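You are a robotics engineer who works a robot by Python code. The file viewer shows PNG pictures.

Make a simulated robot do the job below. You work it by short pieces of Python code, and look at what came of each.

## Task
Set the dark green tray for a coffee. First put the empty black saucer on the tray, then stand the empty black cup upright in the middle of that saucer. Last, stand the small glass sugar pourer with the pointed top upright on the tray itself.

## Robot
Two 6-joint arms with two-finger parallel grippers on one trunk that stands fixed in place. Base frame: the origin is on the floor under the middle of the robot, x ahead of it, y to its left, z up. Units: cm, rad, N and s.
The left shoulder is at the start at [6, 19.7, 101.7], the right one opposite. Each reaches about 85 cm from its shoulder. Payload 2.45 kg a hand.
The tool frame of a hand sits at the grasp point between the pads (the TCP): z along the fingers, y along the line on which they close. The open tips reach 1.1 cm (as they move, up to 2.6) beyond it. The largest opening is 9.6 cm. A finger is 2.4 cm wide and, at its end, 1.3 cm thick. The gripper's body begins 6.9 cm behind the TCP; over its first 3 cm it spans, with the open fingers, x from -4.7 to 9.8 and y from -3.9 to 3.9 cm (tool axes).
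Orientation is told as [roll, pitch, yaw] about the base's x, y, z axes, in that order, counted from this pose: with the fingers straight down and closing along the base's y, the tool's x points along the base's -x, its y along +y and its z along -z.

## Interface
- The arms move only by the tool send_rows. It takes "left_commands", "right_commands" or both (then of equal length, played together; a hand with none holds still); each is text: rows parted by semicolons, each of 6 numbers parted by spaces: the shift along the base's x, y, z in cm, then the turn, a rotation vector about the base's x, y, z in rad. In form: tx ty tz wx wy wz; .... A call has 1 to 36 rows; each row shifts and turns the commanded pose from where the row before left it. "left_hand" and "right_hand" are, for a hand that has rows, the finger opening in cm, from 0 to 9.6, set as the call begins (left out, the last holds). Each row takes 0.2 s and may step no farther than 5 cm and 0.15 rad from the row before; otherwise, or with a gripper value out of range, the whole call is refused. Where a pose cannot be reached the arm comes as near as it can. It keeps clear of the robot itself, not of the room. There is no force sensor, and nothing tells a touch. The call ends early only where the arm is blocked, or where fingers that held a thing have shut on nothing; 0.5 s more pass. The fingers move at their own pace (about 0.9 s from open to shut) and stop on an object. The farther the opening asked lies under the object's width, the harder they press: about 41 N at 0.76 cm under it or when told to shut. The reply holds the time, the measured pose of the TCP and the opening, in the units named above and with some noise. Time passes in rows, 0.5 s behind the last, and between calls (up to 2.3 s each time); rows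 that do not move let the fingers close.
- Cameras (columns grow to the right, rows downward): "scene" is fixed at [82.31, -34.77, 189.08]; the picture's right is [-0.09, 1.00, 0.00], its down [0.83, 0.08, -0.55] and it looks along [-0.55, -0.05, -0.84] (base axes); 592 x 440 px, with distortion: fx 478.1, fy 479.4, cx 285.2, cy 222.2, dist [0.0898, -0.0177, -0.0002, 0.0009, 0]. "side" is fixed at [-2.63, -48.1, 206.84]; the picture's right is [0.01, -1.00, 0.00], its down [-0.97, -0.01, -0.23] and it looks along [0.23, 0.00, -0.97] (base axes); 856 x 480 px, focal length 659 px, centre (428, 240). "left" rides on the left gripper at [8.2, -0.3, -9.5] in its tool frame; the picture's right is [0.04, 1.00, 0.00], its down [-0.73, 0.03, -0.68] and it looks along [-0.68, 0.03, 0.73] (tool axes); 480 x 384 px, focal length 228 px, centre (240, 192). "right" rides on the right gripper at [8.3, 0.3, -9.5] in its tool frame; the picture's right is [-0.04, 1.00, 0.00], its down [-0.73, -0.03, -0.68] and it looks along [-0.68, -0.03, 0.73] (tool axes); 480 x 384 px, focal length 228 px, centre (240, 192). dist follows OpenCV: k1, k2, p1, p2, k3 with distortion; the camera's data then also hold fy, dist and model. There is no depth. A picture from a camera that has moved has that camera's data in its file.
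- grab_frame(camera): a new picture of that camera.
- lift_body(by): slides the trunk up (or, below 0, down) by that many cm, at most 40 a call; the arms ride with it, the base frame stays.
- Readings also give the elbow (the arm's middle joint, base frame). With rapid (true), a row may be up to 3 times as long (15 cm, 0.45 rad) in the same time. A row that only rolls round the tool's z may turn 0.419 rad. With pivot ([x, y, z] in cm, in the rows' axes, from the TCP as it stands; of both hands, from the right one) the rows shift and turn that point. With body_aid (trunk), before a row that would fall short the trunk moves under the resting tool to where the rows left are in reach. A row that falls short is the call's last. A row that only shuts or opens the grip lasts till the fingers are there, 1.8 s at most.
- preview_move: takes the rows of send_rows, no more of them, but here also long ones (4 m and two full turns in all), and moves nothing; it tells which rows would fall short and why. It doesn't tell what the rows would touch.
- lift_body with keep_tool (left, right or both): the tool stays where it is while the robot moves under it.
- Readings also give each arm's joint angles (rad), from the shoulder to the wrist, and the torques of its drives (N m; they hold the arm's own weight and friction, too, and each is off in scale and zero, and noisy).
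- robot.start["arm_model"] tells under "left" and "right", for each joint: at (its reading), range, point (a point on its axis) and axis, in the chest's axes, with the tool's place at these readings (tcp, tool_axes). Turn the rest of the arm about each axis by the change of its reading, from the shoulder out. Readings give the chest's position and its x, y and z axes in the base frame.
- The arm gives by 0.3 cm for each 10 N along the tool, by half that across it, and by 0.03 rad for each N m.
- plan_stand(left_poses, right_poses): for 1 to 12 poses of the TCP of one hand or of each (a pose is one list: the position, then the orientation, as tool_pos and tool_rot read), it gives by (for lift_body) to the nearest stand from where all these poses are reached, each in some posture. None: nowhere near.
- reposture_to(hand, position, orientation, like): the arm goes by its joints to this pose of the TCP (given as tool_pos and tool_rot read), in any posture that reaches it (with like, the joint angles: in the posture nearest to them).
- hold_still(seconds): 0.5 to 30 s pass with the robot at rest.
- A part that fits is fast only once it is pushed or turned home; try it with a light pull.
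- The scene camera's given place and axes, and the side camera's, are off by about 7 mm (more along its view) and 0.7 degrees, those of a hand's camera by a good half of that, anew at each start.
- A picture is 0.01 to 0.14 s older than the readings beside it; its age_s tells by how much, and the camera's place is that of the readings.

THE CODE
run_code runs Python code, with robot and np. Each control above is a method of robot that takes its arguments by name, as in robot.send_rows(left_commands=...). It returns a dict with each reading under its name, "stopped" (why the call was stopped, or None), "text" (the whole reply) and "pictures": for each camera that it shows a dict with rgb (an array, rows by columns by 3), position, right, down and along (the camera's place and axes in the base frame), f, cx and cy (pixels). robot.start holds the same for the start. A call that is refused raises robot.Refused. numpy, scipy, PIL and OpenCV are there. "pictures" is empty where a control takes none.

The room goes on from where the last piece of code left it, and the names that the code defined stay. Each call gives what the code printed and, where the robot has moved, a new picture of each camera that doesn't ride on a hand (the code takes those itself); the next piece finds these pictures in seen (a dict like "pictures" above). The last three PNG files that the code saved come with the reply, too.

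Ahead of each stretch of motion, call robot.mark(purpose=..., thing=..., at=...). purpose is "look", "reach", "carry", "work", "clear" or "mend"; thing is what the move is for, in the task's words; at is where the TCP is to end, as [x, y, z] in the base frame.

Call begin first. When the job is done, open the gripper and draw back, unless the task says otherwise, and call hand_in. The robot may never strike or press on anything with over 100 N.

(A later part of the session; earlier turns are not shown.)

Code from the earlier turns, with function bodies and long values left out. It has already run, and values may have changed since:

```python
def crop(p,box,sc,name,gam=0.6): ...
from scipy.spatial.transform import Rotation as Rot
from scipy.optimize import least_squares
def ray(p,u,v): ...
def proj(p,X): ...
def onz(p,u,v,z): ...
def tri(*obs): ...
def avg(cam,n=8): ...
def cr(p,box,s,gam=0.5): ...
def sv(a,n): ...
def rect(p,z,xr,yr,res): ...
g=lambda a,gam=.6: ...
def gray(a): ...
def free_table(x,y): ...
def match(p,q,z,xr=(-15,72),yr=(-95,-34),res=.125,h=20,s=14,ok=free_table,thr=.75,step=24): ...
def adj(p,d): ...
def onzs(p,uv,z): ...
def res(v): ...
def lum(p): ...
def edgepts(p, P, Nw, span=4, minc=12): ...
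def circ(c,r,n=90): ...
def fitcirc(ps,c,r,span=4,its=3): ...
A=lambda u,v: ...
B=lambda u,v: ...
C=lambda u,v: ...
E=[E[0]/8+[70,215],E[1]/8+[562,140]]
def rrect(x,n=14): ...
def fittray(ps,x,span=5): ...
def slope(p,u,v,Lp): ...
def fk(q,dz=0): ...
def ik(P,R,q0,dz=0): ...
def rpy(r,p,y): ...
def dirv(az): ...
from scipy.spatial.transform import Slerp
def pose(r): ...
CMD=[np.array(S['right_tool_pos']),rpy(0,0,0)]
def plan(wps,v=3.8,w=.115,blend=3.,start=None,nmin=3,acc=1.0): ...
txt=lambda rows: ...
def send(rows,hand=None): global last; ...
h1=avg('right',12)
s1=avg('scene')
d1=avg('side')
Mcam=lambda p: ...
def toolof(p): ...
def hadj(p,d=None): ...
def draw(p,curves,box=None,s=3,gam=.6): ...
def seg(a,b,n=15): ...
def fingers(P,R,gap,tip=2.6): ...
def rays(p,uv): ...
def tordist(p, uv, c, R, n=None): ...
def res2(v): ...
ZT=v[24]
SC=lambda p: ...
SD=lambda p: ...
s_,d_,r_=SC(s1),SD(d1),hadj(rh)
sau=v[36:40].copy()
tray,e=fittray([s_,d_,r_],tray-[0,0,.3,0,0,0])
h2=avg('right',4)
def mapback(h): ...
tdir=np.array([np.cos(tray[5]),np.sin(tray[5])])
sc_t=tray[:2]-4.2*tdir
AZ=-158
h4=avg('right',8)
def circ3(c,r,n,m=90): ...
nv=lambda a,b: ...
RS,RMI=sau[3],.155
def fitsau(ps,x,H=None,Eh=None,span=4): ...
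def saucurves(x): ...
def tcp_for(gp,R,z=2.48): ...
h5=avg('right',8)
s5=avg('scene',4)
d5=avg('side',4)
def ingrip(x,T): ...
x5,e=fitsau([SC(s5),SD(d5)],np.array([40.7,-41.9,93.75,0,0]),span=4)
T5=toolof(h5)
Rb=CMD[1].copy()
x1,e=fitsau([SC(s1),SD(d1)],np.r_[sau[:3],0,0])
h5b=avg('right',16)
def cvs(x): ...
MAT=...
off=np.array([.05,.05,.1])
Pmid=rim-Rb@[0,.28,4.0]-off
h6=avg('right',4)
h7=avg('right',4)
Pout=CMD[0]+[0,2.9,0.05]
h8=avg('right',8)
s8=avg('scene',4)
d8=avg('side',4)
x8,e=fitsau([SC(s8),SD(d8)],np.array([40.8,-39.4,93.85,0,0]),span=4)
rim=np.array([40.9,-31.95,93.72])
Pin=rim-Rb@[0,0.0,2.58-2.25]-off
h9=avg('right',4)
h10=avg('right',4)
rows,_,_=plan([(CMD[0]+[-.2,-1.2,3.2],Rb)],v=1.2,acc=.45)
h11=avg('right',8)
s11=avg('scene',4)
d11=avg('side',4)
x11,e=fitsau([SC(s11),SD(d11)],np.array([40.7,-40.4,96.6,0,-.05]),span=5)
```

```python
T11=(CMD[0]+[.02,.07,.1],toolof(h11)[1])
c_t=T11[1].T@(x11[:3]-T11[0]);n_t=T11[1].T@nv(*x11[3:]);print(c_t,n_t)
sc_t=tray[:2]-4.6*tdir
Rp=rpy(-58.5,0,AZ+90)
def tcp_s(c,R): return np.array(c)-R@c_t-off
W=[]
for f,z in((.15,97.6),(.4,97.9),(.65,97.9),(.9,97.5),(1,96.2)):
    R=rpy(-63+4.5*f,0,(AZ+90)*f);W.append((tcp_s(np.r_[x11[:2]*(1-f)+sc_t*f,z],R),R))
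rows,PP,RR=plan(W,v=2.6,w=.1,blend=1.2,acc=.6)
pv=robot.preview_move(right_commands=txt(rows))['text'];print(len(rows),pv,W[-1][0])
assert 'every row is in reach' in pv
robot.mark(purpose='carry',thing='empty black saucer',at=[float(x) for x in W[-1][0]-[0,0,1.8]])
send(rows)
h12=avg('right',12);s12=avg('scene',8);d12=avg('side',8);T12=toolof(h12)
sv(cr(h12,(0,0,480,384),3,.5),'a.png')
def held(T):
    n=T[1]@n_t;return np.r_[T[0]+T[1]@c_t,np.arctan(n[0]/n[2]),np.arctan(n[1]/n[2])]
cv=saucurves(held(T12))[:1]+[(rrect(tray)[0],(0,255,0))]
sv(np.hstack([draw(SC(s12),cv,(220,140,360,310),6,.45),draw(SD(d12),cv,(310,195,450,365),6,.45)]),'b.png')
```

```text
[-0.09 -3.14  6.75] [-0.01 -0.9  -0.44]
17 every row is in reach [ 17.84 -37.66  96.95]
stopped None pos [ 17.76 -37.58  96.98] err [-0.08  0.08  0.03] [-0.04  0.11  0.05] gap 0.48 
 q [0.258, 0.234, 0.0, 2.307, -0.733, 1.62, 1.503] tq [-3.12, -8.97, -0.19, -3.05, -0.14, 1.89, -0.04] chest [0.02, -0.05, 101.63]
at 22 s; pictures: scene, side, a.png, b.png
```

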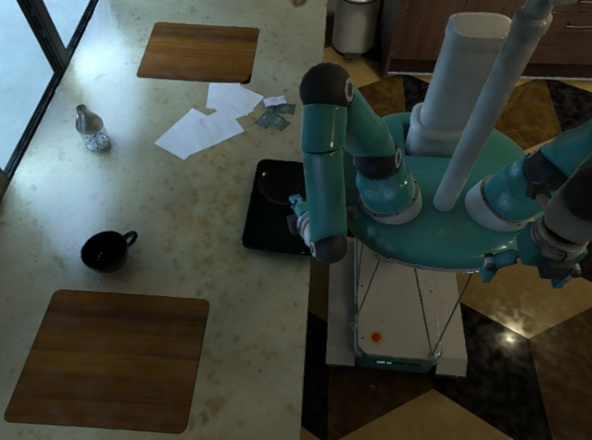

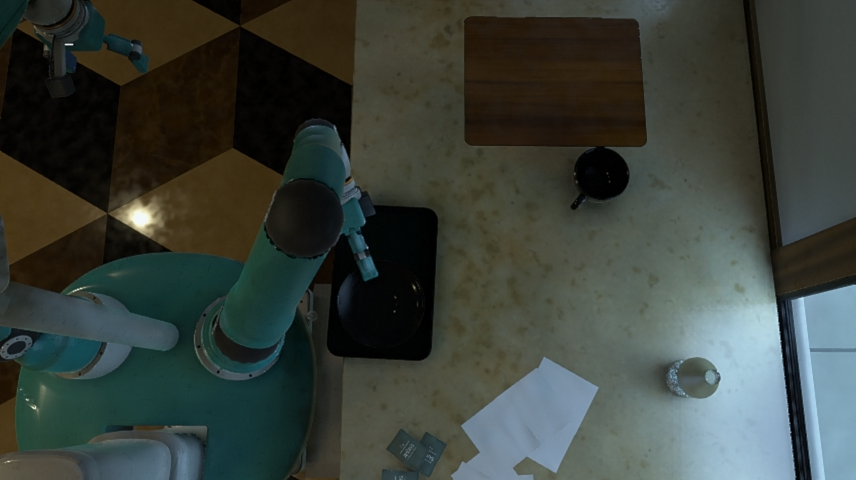

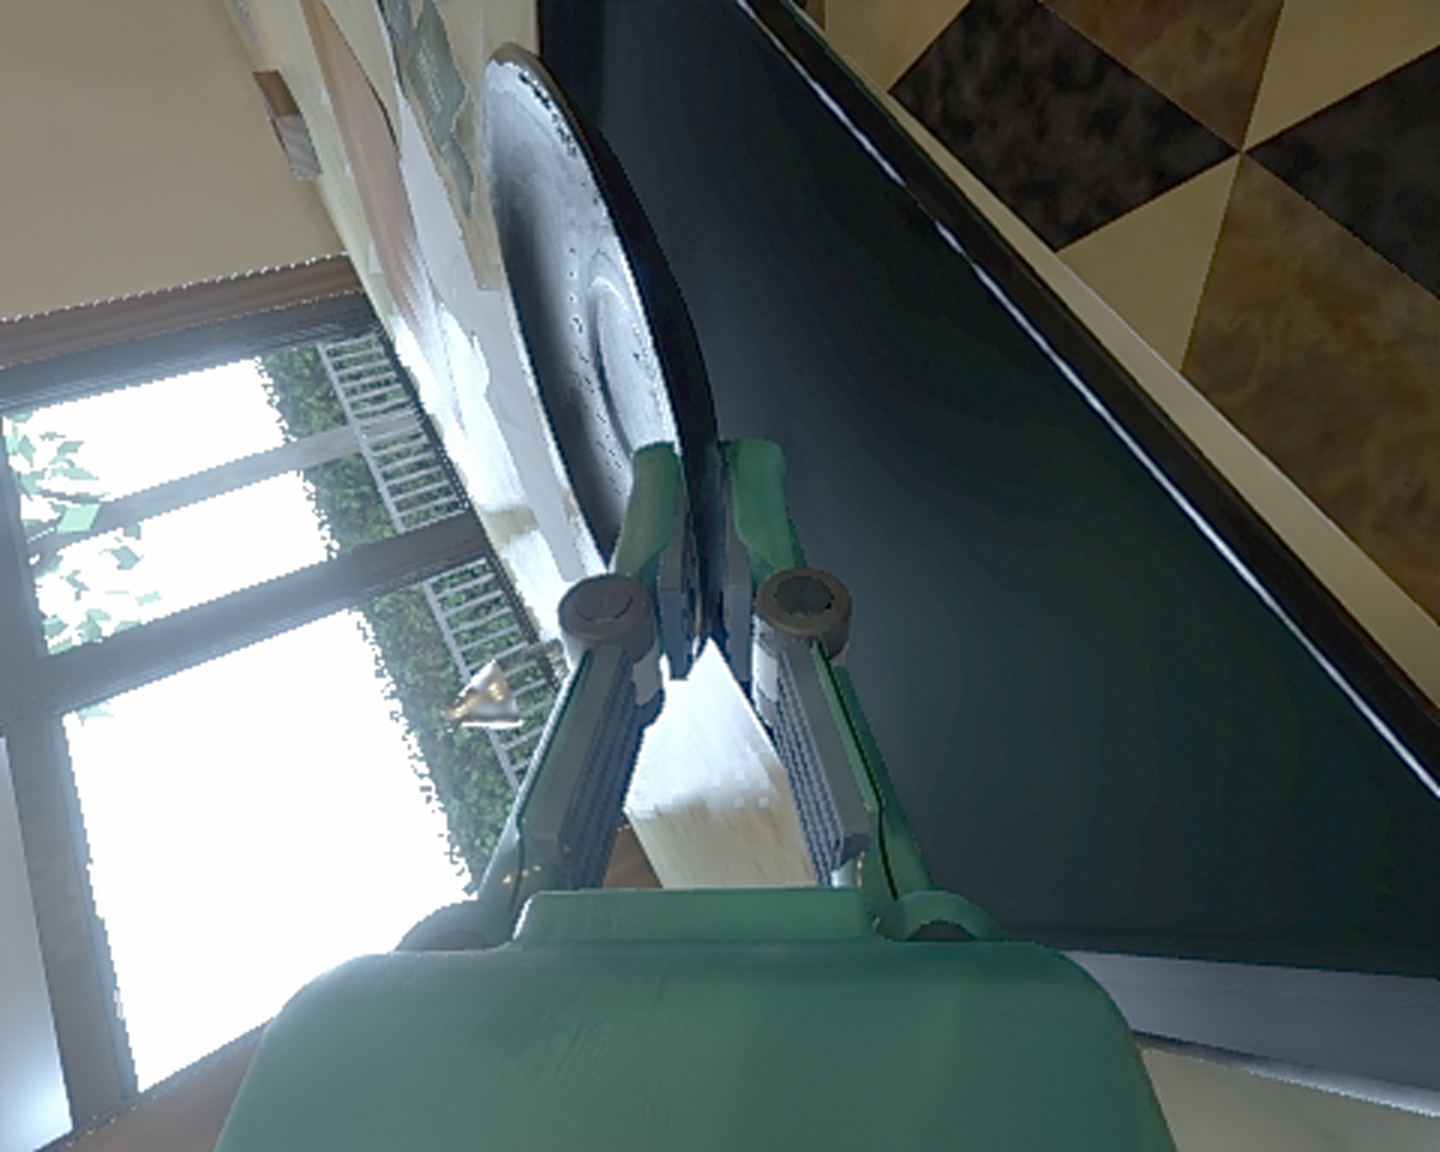

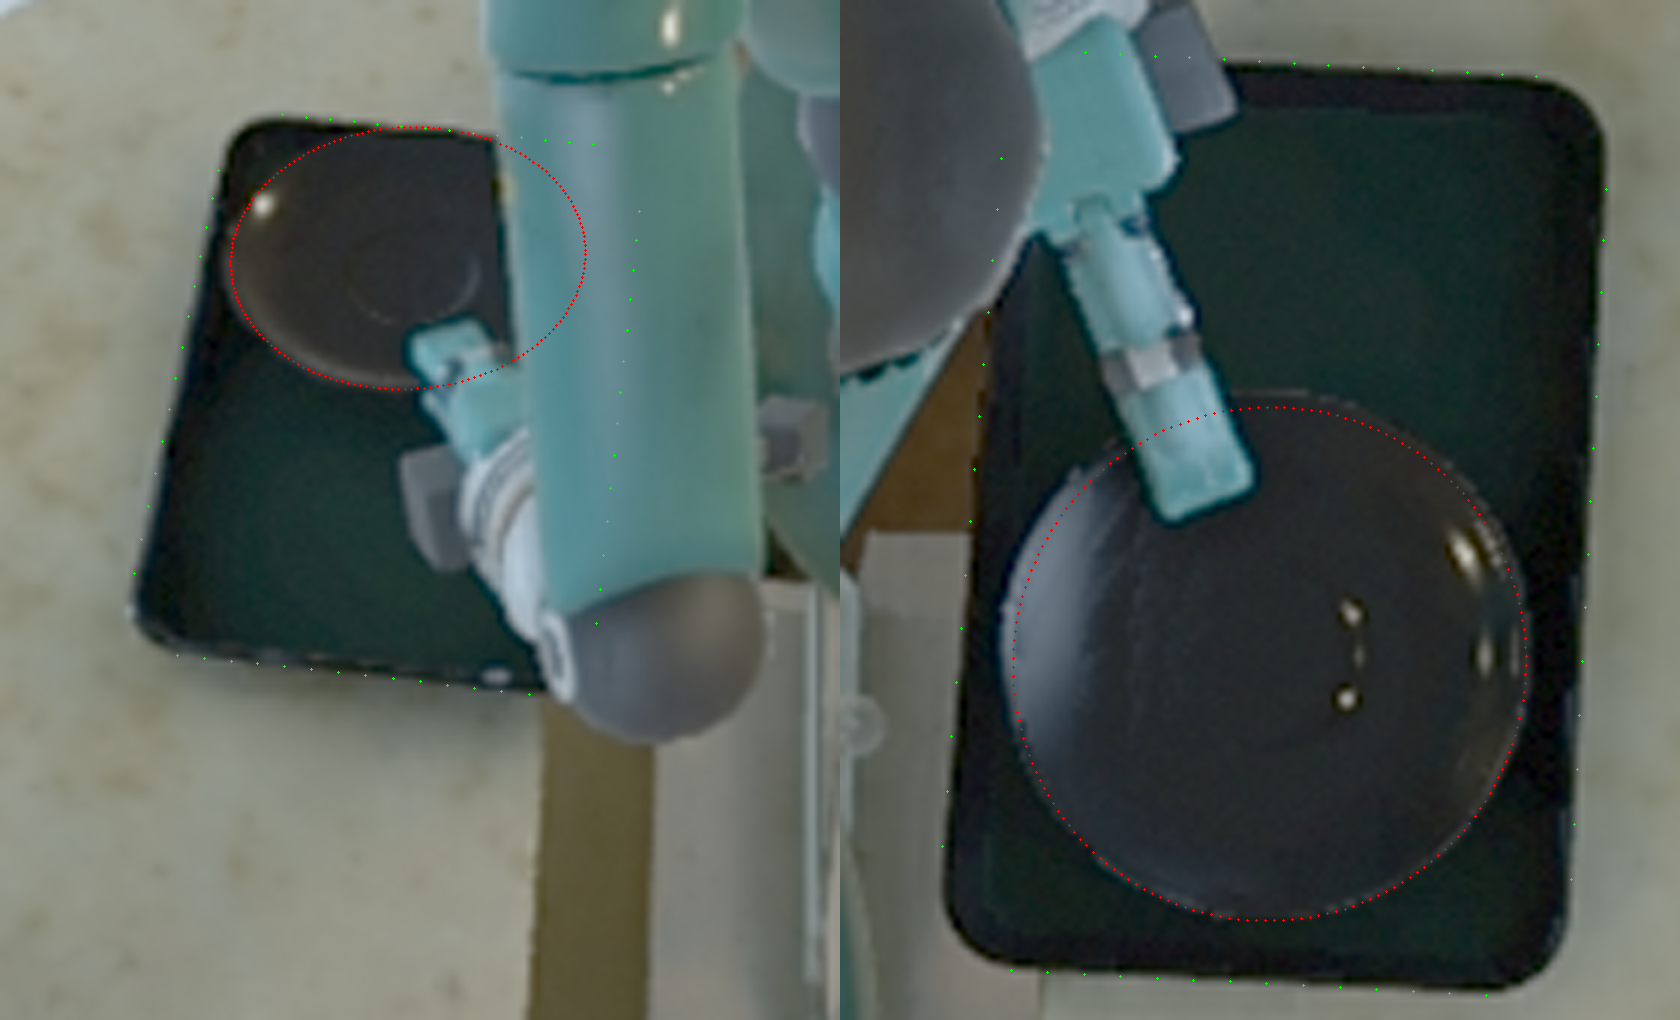

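```python
H12=hadj(h12)
al=lambda X:(X[:,:2]-tray[:2])@tdir
for z in (91.9,92.1,92.3,92.5):
    print(z,al(onzs(H12,np.array([(1070,953),(1435,977),(606,10),(603,110)])/3,z)),al(onzs(d_,np.array([(200,100),(620,118),(200,935),(560,950)])/6+[320,195],z)),al(onzs(r_,np.array([(400,412),(1040,415)])/8+[100,0],z)))
for z in (93.2,93.4,93.6): print(z,al(onzs(H12,np.array([(1140,1045),(1435,1115),(538,10)])/3,z)))
x=held((CMD[0]+[0,.05,.05],T12[1]));n=nv(*x[3:])
print('foot',circ3(x[:3]-1.85*n,4,n)[0][:,2].min(),'finger',(CMD[0]+[0,0,.05]+T12[1]@[0,1.55,2.58])[2]+.13,T12[0]-CMD[0])
sv(np.hstack([cr(h,(135,0,285,230),4,.5) for h in (h11,h12)]),'a.png')
```

```text
91.9 [ 12.34  12.28 -12.37 -12.33] [ 12.44  12.56 -12.33 -12.21] [12.52 12.43]
92.1 [ 12.21  12.14 -11.98 -11.94] [ 12.39  12.51 -12.34 -12.22] [12.48 12.39]
92.3 [ 12.07  12.01 -11.59 -11.55] [ 12.33  12.45 -12.35 -12.23] [12.44 12.36]
92.5 [ 11.94  11.88 -11.2  -11.16] [ 12.28  12.4  -12.36 -12.24] [12.4  12.32]
93.2 [ 13.2   13.23 -13.62]
93.4 [ 13.02  13.05 -13.14]
93.6 [ 12.84  12.87 -12.65]
foot 93.92180155420513 finger 94.45864270277083 [-0.07 -0.12 -0.22]
at 22 s; pictures: a.png
```

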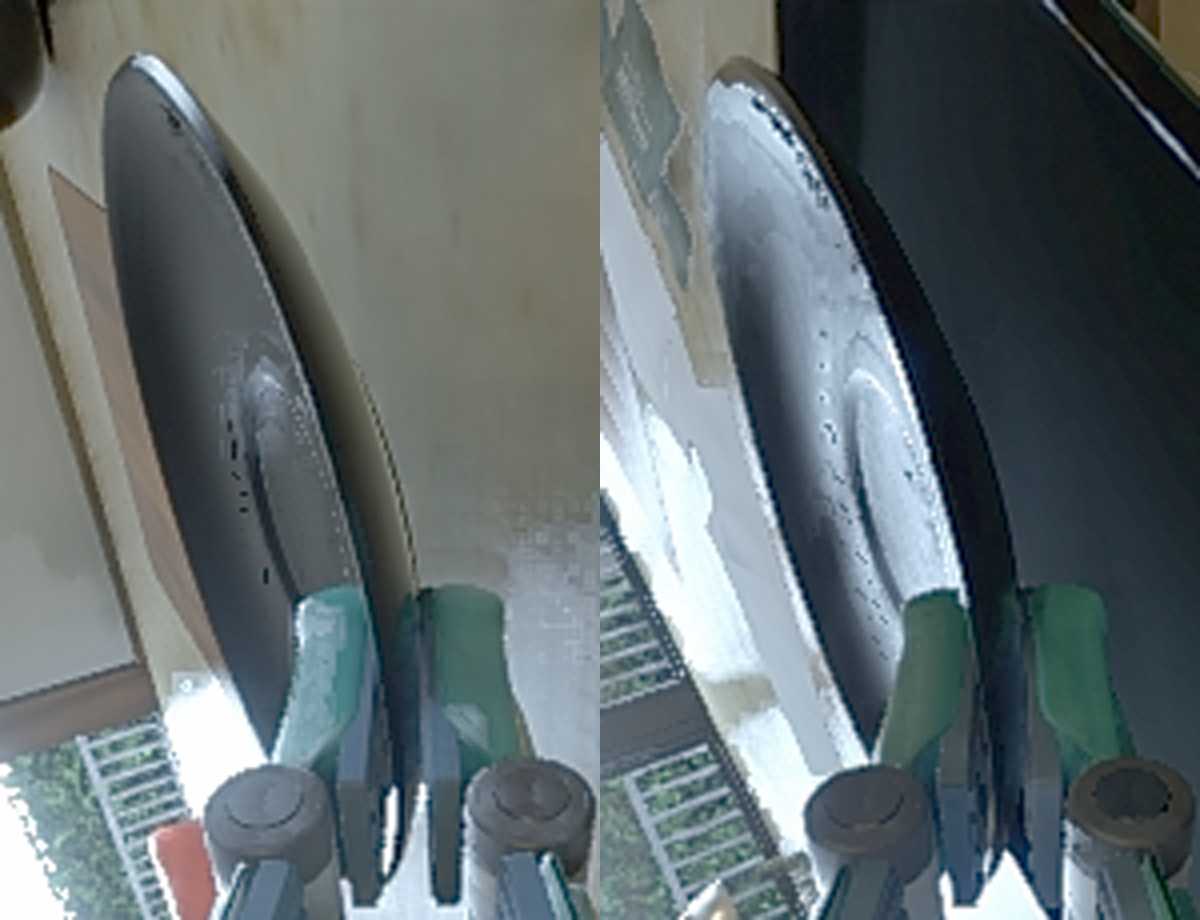

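```python
Pd=CMD[0]+[0,-.1,-1.82]
robot.mark(purpose='carry',thing='empty black saucer',at=[float(x) for x in Pd])
rows,_,_=plan([(Pd,CMD[1])],v=.7,acc=.3);send(rows)
h13=avg('right',4)
assert last['stopped'] is None
b=-dirv(AZ);Rp=CMD[1].copy()
W=[(Pd+1.4*b+[0,0,.02],Rp),(Pd+2.6*b+[0,0,.5],Rp),(Pd+4.2*b+[0,0,2.2],Rp)]
robot.mark(purpose='clear',thing='empty black saucer',at=[float(x) for x in W[-1][0]])
rows,_,_=plan(W,v=.8,acc=.25,blend=.3)
send(np.vstack([np.zeros((3,6)),rows]),1.4)
h14=avg('right',8);s14=avg('scene',8);d14=avg('side',8)
sv(np.hstack([cr(h,(110,0,330,230),4,.5) for h in (h13,h14)]),'a.png')
cv=[(circ(np.r_[sc_t,94.0],RS)[0],(255,0,0)),(rrect(tray)[0],(0,255,0))]
sv(np.hstack([draw(SC(s14),cv,(220,140,360,310),6,.45),draw(SD(d14),cv,(310,195,450,365),6,.45)]),'b.png')
o=least_squares(lambda x:np.concatenate([np.linalg.norm(onzs(p,e,x[2])[:,:2]-x[:2],axis=1)-x[3] for p,e in zip([s_,d_],E)]),[34,-78,99,4.6]);cup=o.x;print('cup',cup)
cv=[(circ(cup[:3],cup[3],60)[0],(255,0,0)),(circ([*cup[:2],ZT],2.4,30)[0],(0,255,0))]
sv(np.hstack([draw(hadj(h),cv,bx,8,.45) for h,bx in((h1,(50,0,120,60)),(h4,(68,0,138,60)),(h5,(82,0,152,60)))]),'c.png')
```

```text
stopped None pos [ 17.85 -37.7   95.22] err [0.01 0.06 0.09] [-0.05 -0.02  0.22] gap 0.48 
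 q [0.279, 0.279, 0.0, 2.318, -0.749, 1.571, 1.532] tq [-2.76, -9.84, -0.23, -2.76, -0.05, 1.85, 0.01] chest [0.02, -0.05, 101.63]
stopped None pos [ 21.83 -36.11  97.44] err [0.1  0.07 0.11] [-0.05 -0.02  0.22] gap 1.39 
 q [0.183, 0.314, 0.0, 2.178, -0.672, 1.684, 1.504] tq [-3.48, -10.62, -0.27, -3.31, -0.06, 1.35, -0.05] chest [0.01, -0.04, 101.63]
cup [ 34.14 -78.45  97.93   4.7 ]
at 27 s; pictures: scene, side, a.png, b.png, c.png
```

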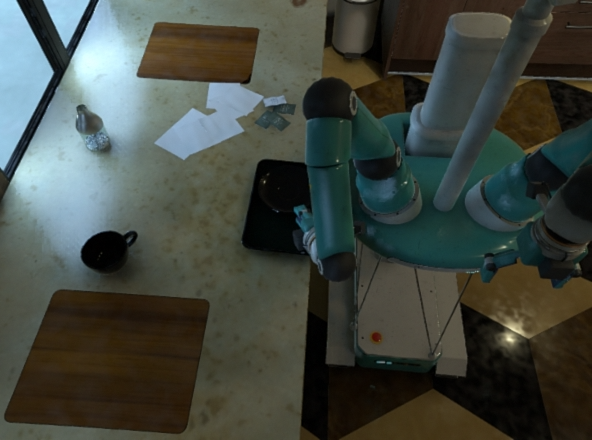

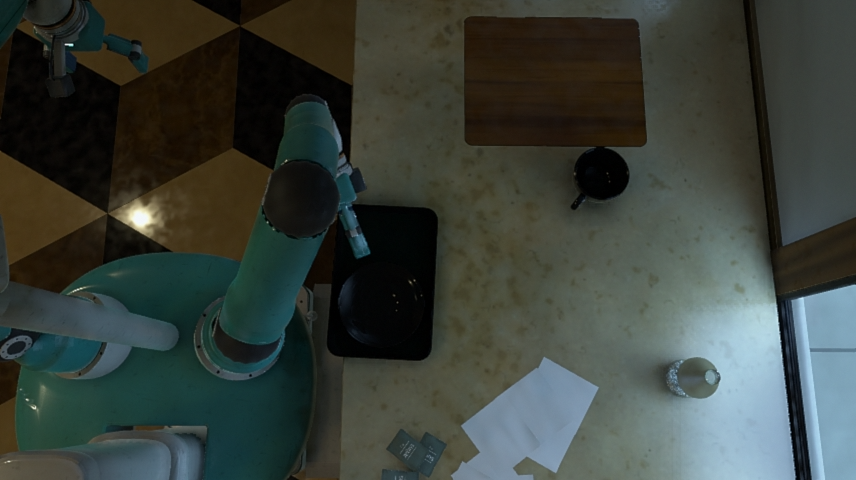

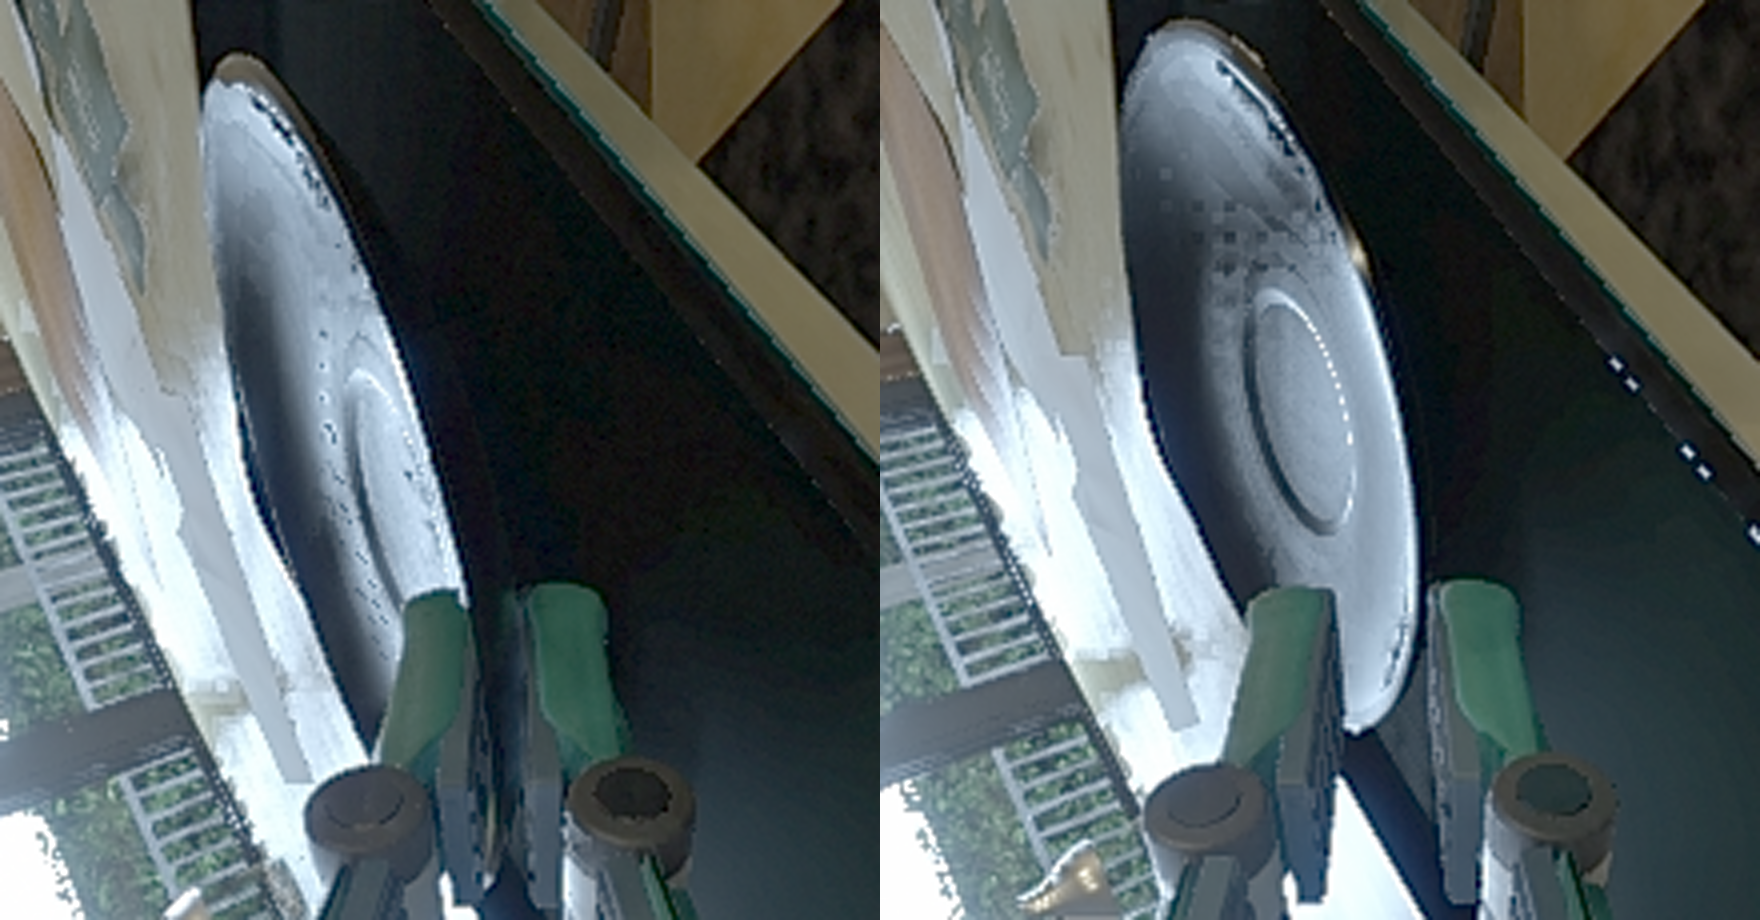

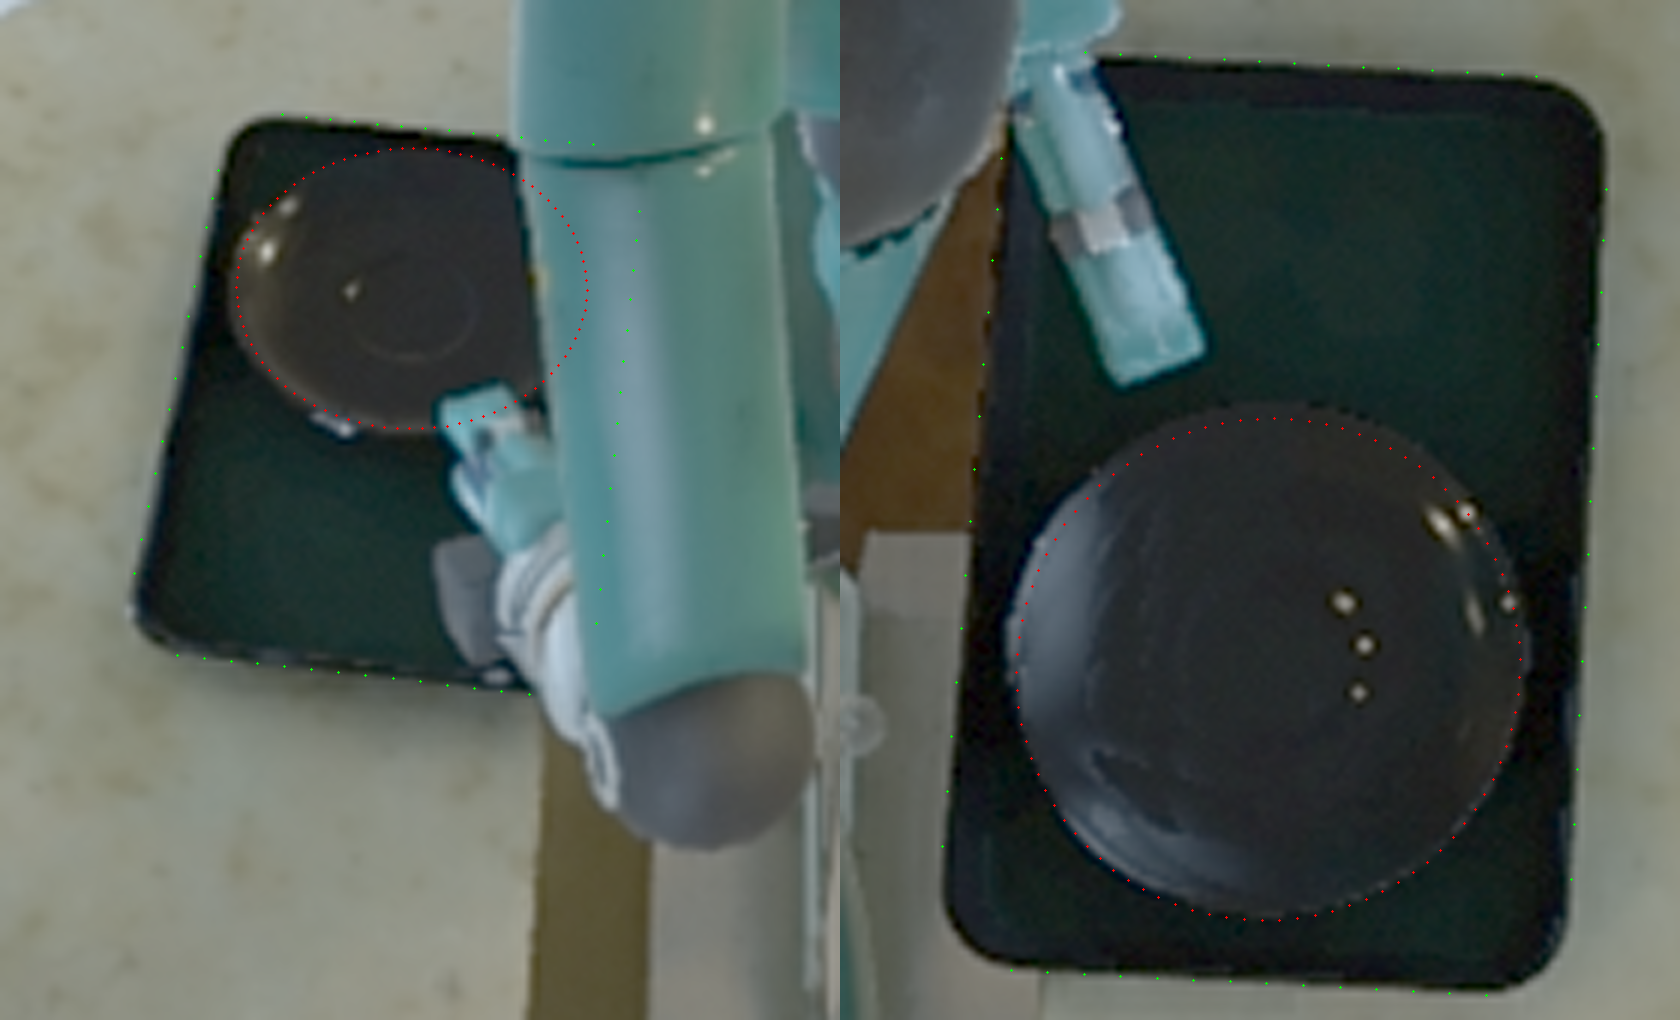

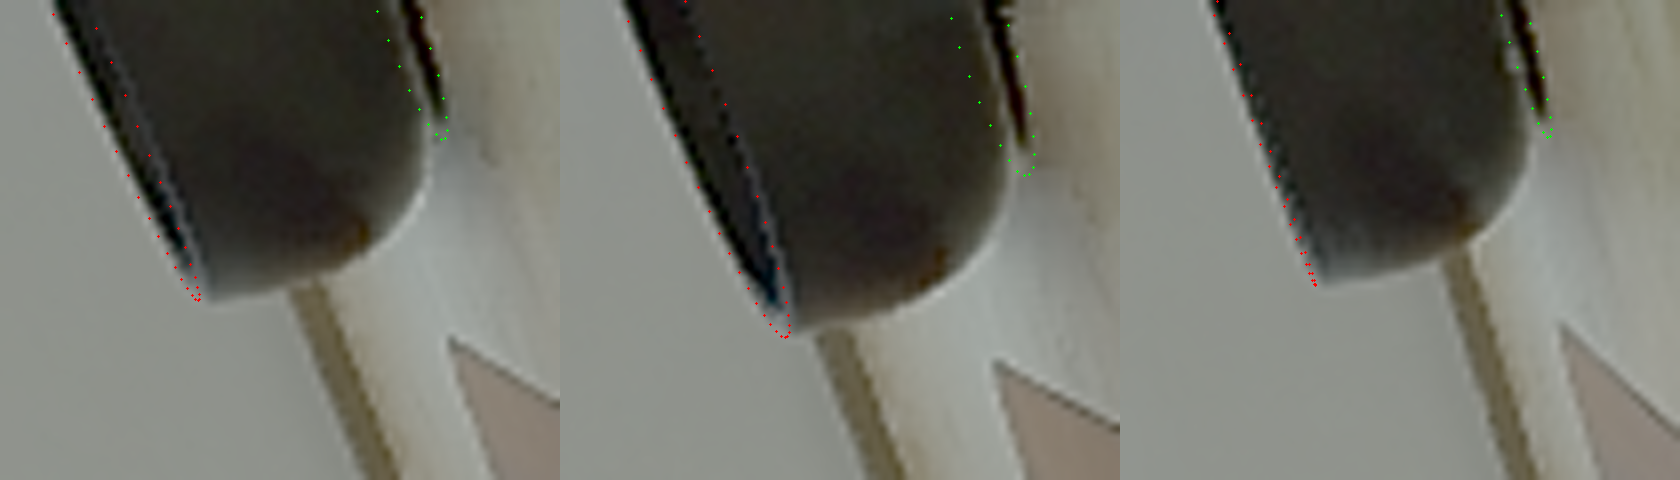

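```python
def prof(p,uv,c):
    d=rays(p,uv);o=p['position'];t=((c[:2]-o[:2])@d[:,:2].T)/(d[:,:2]**2).sum(1);X=o+t[:,None]*d
    return np.c_[np.linalg.norm(X[:,:2]-c[:2],axis=1),X[:,2]-ZT]
print(prof(hadj(h1),np.array([(207,301),(250,297),(290,288),(325,277),(365,255),(400,225),(422,185),(429,145),(445,125)])/8+[50,0],cup).T)
print(prof(hadj(h4),(np.array([(790,333),(820,331),(855,326),(900,313),(945,287),(985,243),(1007,185),(1028,155)])-[560,0])/8+[68,0],cup).T)
print(prof(hadj(h5),(np.array([(1322,285),(1370,283),(1410,274),(1445,260),(1480,238),(1512,200),(1529,150),(1548,120)])-[1120,0])/8+[82,0],cup).T)
# saucer on tray
Ed=(np.array([(1272,401),(1400,432),(1485,508),(1530,650),(1480,820),(1370,900),(1170,900),(1060,820),(1005,650),(1045,525),(1130,442)])-[840,0])/6+[310,195]
Esn=np.array([(228,290),(250,218),(320,168),(250,365),(320,420),(400,436)])/6+[220,140]
Eh14=(np.array([(1185,17),(1150,35),(1230,30),(1275,72),(1325,155),(1365,250),(1352,738),(1395,715)])-[880,0])/4+[110,0]
H14=hadj(h14)
o=least_squares(lambda c:np.r_[(tordist(d_,Ed,c,RS)-RMI)/.08,(tordist(s_,Esn,c,RS)-RMI)/.1,(tordist(H14,Eh14,c,RS)-RMI)/.15],np.r_[sc_t,94]);sau2=o.x;print(sau2,o.fun.round(1))
print('pourer',tri((s_,50+124/4,80+110/4),(d_,310+1208/3,90+860/3)),tri((s_,60+295/10,98+265/10),(d_,310+1165/3,90+863/3)))
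q=last['right_joint angles']
for az in(-65,-80,-90,-100):
    P=np.r_[cup[:2],97.7]-4.5*dirv(az);R=rpy(-12,0,az+90)
    print(az,ik(P,R,q),ik(P-7*R[:,2],R,q),ik(P+[0,0,5],R,q)[1])
for az in(-125,-135,-145,-160):
    P=np.r_[sau2[:2],98.4]-4.5*dirv(az);R=rpy(-12,0,az+90)
    print(az,ik(P,R,q),ik(P-7*R[:,2],R,q))
```

```text
[[ 4.72  4.75  4.68  4.56  4.26  3.81  3.15  2.47  2.15]
 [ 5.9   5.06  4.22  3.45  2.48  1.54  0.78  0.34 -0.14]]
[[ 4.63  4.66  4.66  4.53  4.18  3.49  2.52  2.04]
 [ 5.93  5.33  4.61  3.62  2.5   1.35  0.48 -0.17]]
[[ 4.7   4.77  4.68  4.49  4.14  3.49  2.6   2.08]
 [ 5.91  4.89  3.97  3.11  2.19  1.23  0.52 -0.09]]
[ 11.35 -40.53  94.17] [ 0.6  1.1  1.2  0.7  3.1  1.9  1.1  2.1  3.   2.5  1.3  0.9  1.8 -0.5  1.5  1.  -0.1  0.2 -0.2  0.6  0.8  0.6  0.4  0.6  0. ]
pourer (array([ -0.54, -91.88, 104.76]), array([0.04, 0.04])) (array([ -0.6 , -91.95,  99.05]), array([0.02, 0.02]))
-65 (array([ 1.04,  0.53,  0.  ,  0.92, -0.2 ,  1.17, -1.46]), np.float64(2.6502750102394582e-14)) (array([ 1.01,  0.47,  0.  ,  0.81, -0.2 ,  1.35, -1.47]), np.float64(3.5511386591430384e-14)) 7.713297172106549e-12
-80 (array([ 0.99,  0.56,  0.  ,  0.89, -0.28,  1.21, -1.14]), np.float64(2.5500781593065408e-14)) (array([ 0.95,  0.5 ,  0.  ,  0.77, -0.29,  1.39, -1.15]), np.float64(2.0703440298721567e-14)) 2.040805730080295e-12
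-90 (array([ 0.96,  0.6 ,  0.  ,  0.82, -0.32,  1.26, -0.94]), np.float64(3.851766390409751e-14)) (array([ 0.92,  0.56,  0.  ,  0.67, -0.33,  1.46, -0.96]), np.float64(3.519567914683186e-11)) 1.7365016126784217e-14
-100 (array([ 0.94,  0.65,  0.  ,  0.72, -0.36,  1.34, -0.75]), np.float64(1.1066219630963163e-12)) (array([ 0.89,  0.65,  0.  ,  0.49, -0.37,  1.57, -0.79]), np.float64(7.993870535239707e-15)) 1.9764023859818523e-12
-125 (array([ 0.53, -0.57,  0.  ,  2.56, -0.59,  1.07,  0.37]), np.float64(4.154839475782571e-08)) (array([ 0.24, -0.63,  0.  ,  2.37, -0.54,  1.42,  0.48]), np.float64(2.0051617130618124e-11))
-135 (array([ 0.55, -0.52,  0.  ,  2.52, -0.58,  1.08,  0.53]), np.float64(1.430945886937483e-14)) (array([ 0.29, -0.57,  0.  ,  2.33, -0.53,  1.41,  0.61]), np.float64(1.4957592957585158e-12))
-145 (array([ 0.58, -0.47,  0.  ,  2.48, -0.56,  1.09,  0.67]), np.float64(1.7862488807147795e-14)) (array([ 0.36, -0.52,  0.  ,  2.29, -0.51,  1.4 ,  0.73]), np.float64(1.1403551266679427e-13))
-160 (array([ 0.64, -0.41,  0.  ,  2.42, -0.52,  1.1 ,  0.85]), np.float64(4.1760647630217955e-14)) (array([ 0.46, -0.46,  0.  ,  2.23, -0.47,  1.39,  0.89]), np.float64(2.0466260648042072e-14))
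at 27 s; pictures: none, as the robot has not moved
```

```python
AZc=-82;Rc=rpy(-6,0,AZc+90)
rimc=np.r_[cup[:2],ZT+6.0]-4.55*dirv(AZc)
Pc=rimc+(2.8-2.58)*Rc[:,2]-off
Ppre=Pc-5*Rc[:,2]
print(ik(Pc,Rc,q),ik(Ppre,Rc,q))
for az in(-135,-145,-160):
    P=np.r_[sau2[:2],98.4]-4.5*dirv(az);R=rpy(-6,0,az+90);print(az,ik(P,R,q))
def mixR(Ra,Rb,f): return Slerp([0,1],Rot.from_matrix([Ra,Rb]))(f).as_matrix()
W=[(CMD[0]+[2,-2,5],mixR(CMD[1],Rc,.1)),(Ppre+[-1.5,7,2],mixR(CMD[1],Rc,.88)),(Ppre,Rc)]
rows,PP,RR=plan(W,v=4.2,w=.13,blend=2.)
pv=robot.preview_move(right_commands=txt(rows))['text'];print(len(rows),pv)
assert 'every row is in reach' in pv
robot.mark(purpose='reach',thing='empty black cup',at=[float(x) for x in Pc])
send(rows,2.8)
h15=avg('right',12);s15=avg('scene',8);d15=avg('side',8);T15=toolof(h15);print(T15[0]-CMD[0])
cv=[(circ([*cup[:2],ZT+5.85],4.55,90)[0],(255,0,0))]
sv(draw(hadj(h15),cv,(60,0,380,300),4,.45),'a.png')
```

```text
(array([ 1.  ,  0.69,  0.  ,  0.61, -0.23,  1.45, -1.16]), np.float64(9.163452011595911e-14)) (array([ 0.98,  0.79,  0.  ,  0.23, -0.24,  1.72, -1.21]), np.float64(0.043888567804448))
-135 (array([ 0.7 , -0.55,  0.  ,  2.5 , -0.44,  1.01,  0.3 ]), np.float64(7.4576773970338e-14))
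-145 (array([ 0.71, -0.51,  0.  ,  2.47, -0.43,  1.01,  0.47]), np.float64(3.739874462470245e-11))
-160 (array([ 0.75, -0.46,  0.  ,  2.42, -0.41,  1.02,  0.68]), np.float64(8.060492702783281e-12))
18 every row is in reach
stopped None pos [ 33.4  -73.34 102.65] err [0.02 0.16 0.12] [-0.08  0.05  0.08] gap 2.83 
 q [0.981, 0.798, 0.0, 0.202, -0.239, 1.744, -1.213] tq [-3.17, -21.38, -0.14, -5.66, 0.02, -0.09, -0.01] chest [0.03, -0.05, 101.68]
[-0.13  0.02 -0.07]
at 31 s; pictures: scene, side, a.png
```

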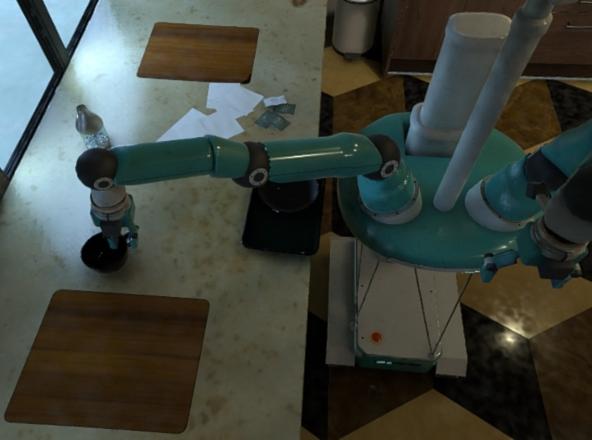

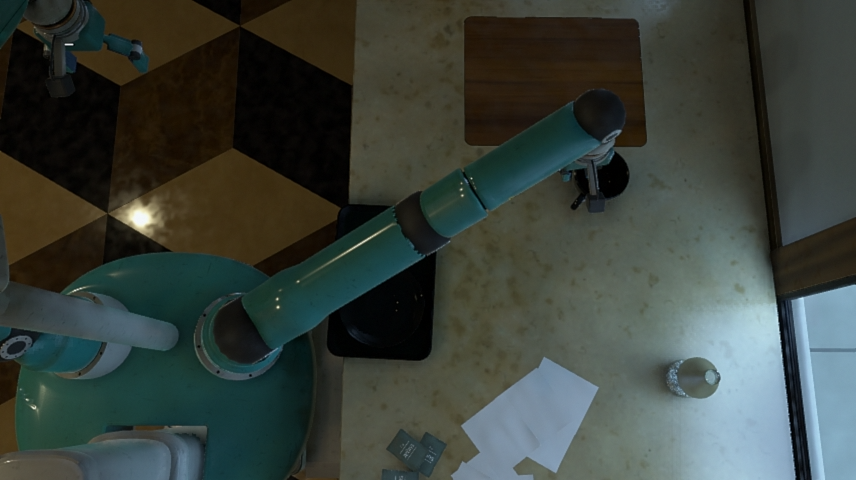

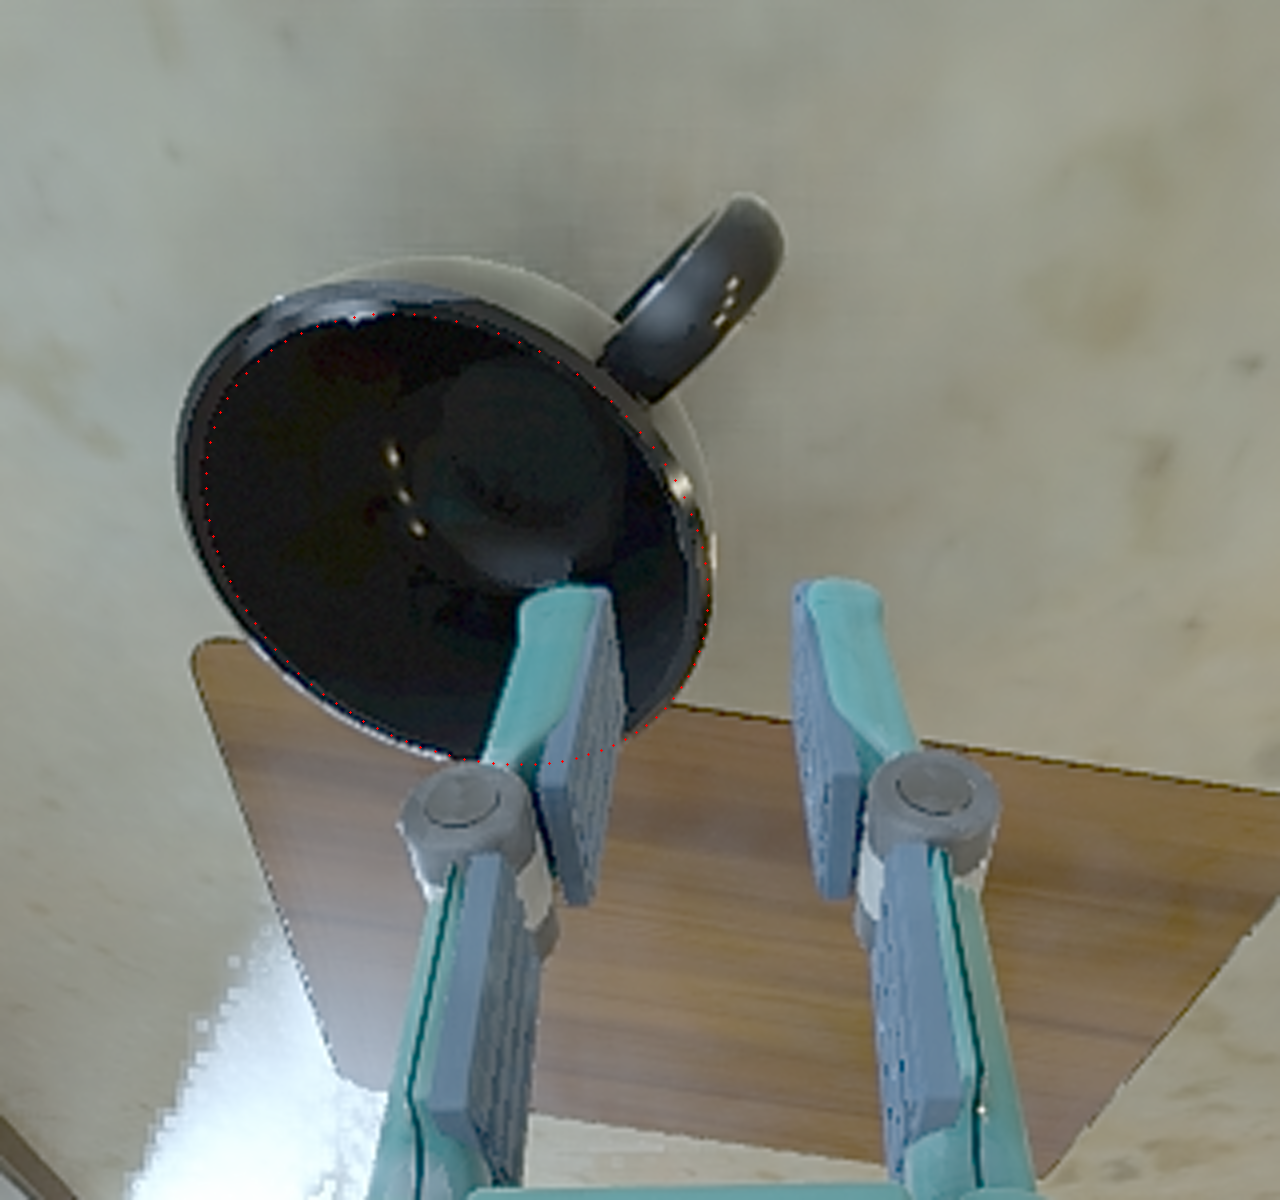

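```python
H15=hadj(h15)
Eo=np.array([(176,460),(190,385),(230,328),(280,297),(340,279),(420,281),(500,305),(570,347),(190,550),(220,613),(280,682),(360,733),(430,757),(712,600),(700,665),(660,720)])/4+[60,0]
Ei=np.array([(200,470),(215,400),(250,353),(300,327),(440,318),(510,343),(580,392),(640,460),(688,600),(680,655)])/4+[60,0]
def f(x): return np.r_[(tordist(H15,Eo,x[:3],x[3])-x[4])/.03,(tordist(H15,Ei,x[:3],x[3])+x[4])/.05,(x[3]+x[4]-4.72)/.04,(x[2]+x[4]-(ZT+6.05))/.15]
o=least_squares(f,np.r_[cup[:2],ZT+5.85,4.5,.2]);cu=o.x;print(cu,o.fun.round(1));print('in tool',(cu[:3]-T15[0])@T15[1])
sv(draw(H15,[(circ(cu[:3],cu[3],90)[0],(255,0,0))],(90,30,290,210),5,.45),'a.png')
cv=[(circ(cu[:3],cu[3],60)[0],(255,0,0)),(fingers(*T15,2.8),(255,255,0))]
sv(np.hstack([draw(SC(s15),cv,(70,205,150,285),9,.45),draw(SD(d15),cv,(555,140,635,220),9,.45)]),'b.png')
```

```text
[ 33.83 -78.56  97.98   4.55   0.21] [-1.9 -0.4  0.6  0.4  1.1  0.7  0.1 -1.3 -0.7  1.   1.7 -0.1 -2.3 -0.8  1.5  1.2  0.2  0.6  0.8 -0.2  0.2  0.  -1.  -1.7 -0.6  1.   1.1  1.7]
in tool [ 0.13 -4.61  5.  ]
at 31 s; pictures: a.png, b.png
```

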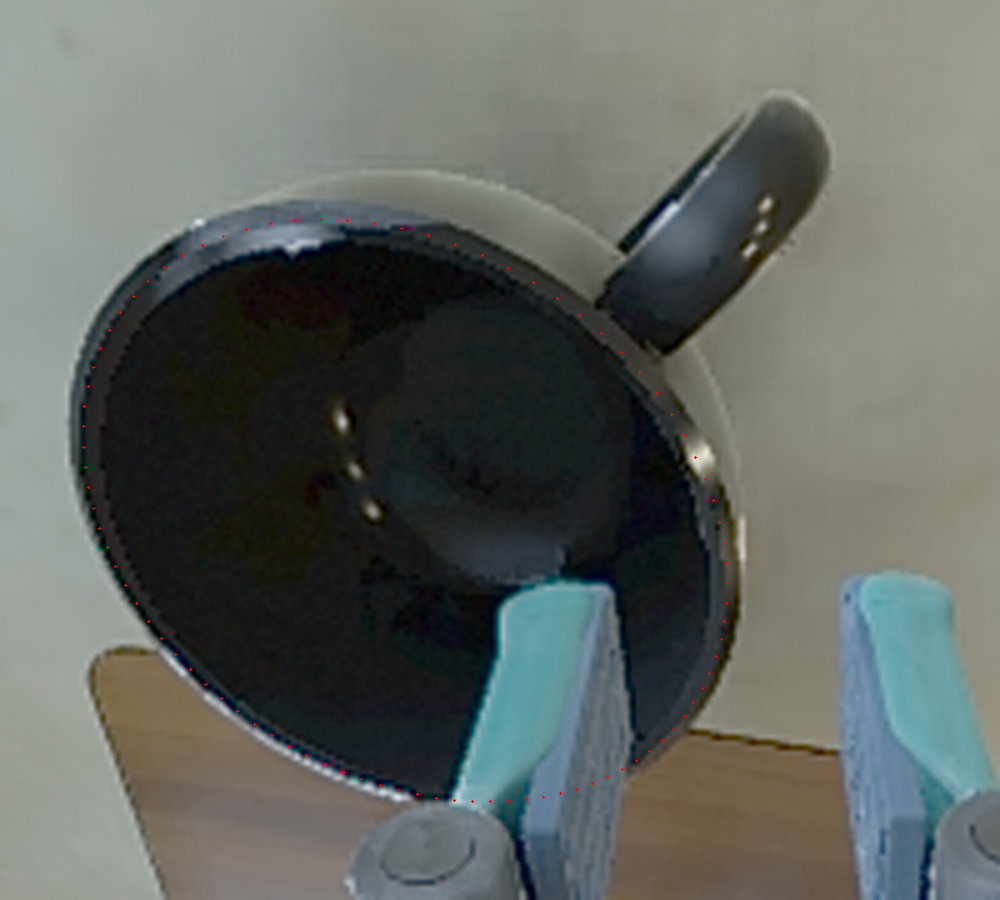

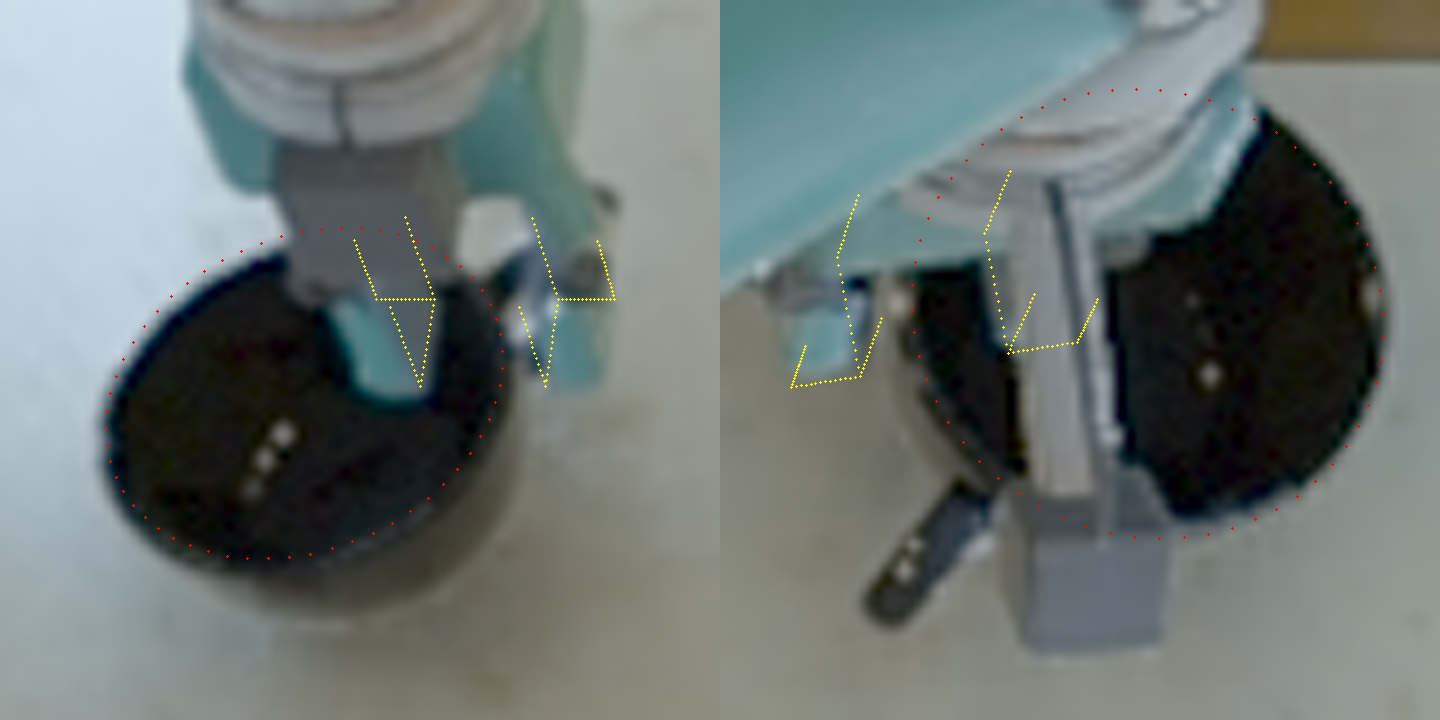

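```python
Pc=CMD[0]+Rc@[0,-.1,4.75]
robot.mark(purpose='reach',thing='empty black cup',at=[float(x) for x in Pc])
rows,_,_=plan([(Pc,Rc)],v=1.4,acc=.5);send(rows)
assert last['stopped'] is None
h16=avg('right',6)
send(np.zeros((1,6)),0);h17=avg('right',6)
AZp=-140
robot.mark(purpose='carry',thing='empty black cup',at=[float(x) for x in np.r_[sau2[:2],98.5]-4.5*dirv(AZp)])
rows,_,_=plan([(Pc+[-.2,.5,2],Rc),(Pc+[-1.,2.2,4],Rc)],v=1.5,acc=.5,blend=.7);send(rows)
h18=avg('right',12);s18=avg('scene',8);d18=avg('side',8)
sv(np.hstack([cr(h,(70,40,290,260),3,.45) for h in (h16,h17,h18)]),'a.png')
sv(cr(h18,(70,40,290,260),6,.45),'b.png')
```

```text
stopped None pos [ 33.4 -74.   97.9] err [-0.07  0.09  0.08] [-0.02  0.05  0.08] gap 2.83 
 q [1.004, 0.691, 0.0, 0.592, -0.229, 1.464, -1.166] tq [-2.96, -21.22, -0.15, -6.44, -0.09, -0.13, -0.01] chest [0.01, -0.03, 101.64]
stopped None pos [ 33.47 -74.04  97.97] err [0.   0.05 0.15] [-0.38  0.12 -0.09] gap 0.7 
 q [1.002, 0.688, 0.0, 0.599, -0.232, 1.456, -1.162] tq [-3.71, -19.96, -0.31, -5.3, 0.1, 0.22, 0.04] chest [-0.0, -0.03, 101.64]
stopped None pos [ 32.39 -71.99 101.87] err [-0.08 -0.1   0.05] [ 0.12  0.25 -0.15] gap 0.7 
 q [0.983, 0.557, 0.0, 0.723, -0.236, 1.475, -1.148] tq [-3.55, -21.52, -0.22, -7.31, -0.23, -0.25, 0.02] chest [0.02, -0.06, 101.64]
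at 35 s; pictures: scene, side, a.png, b.png
```

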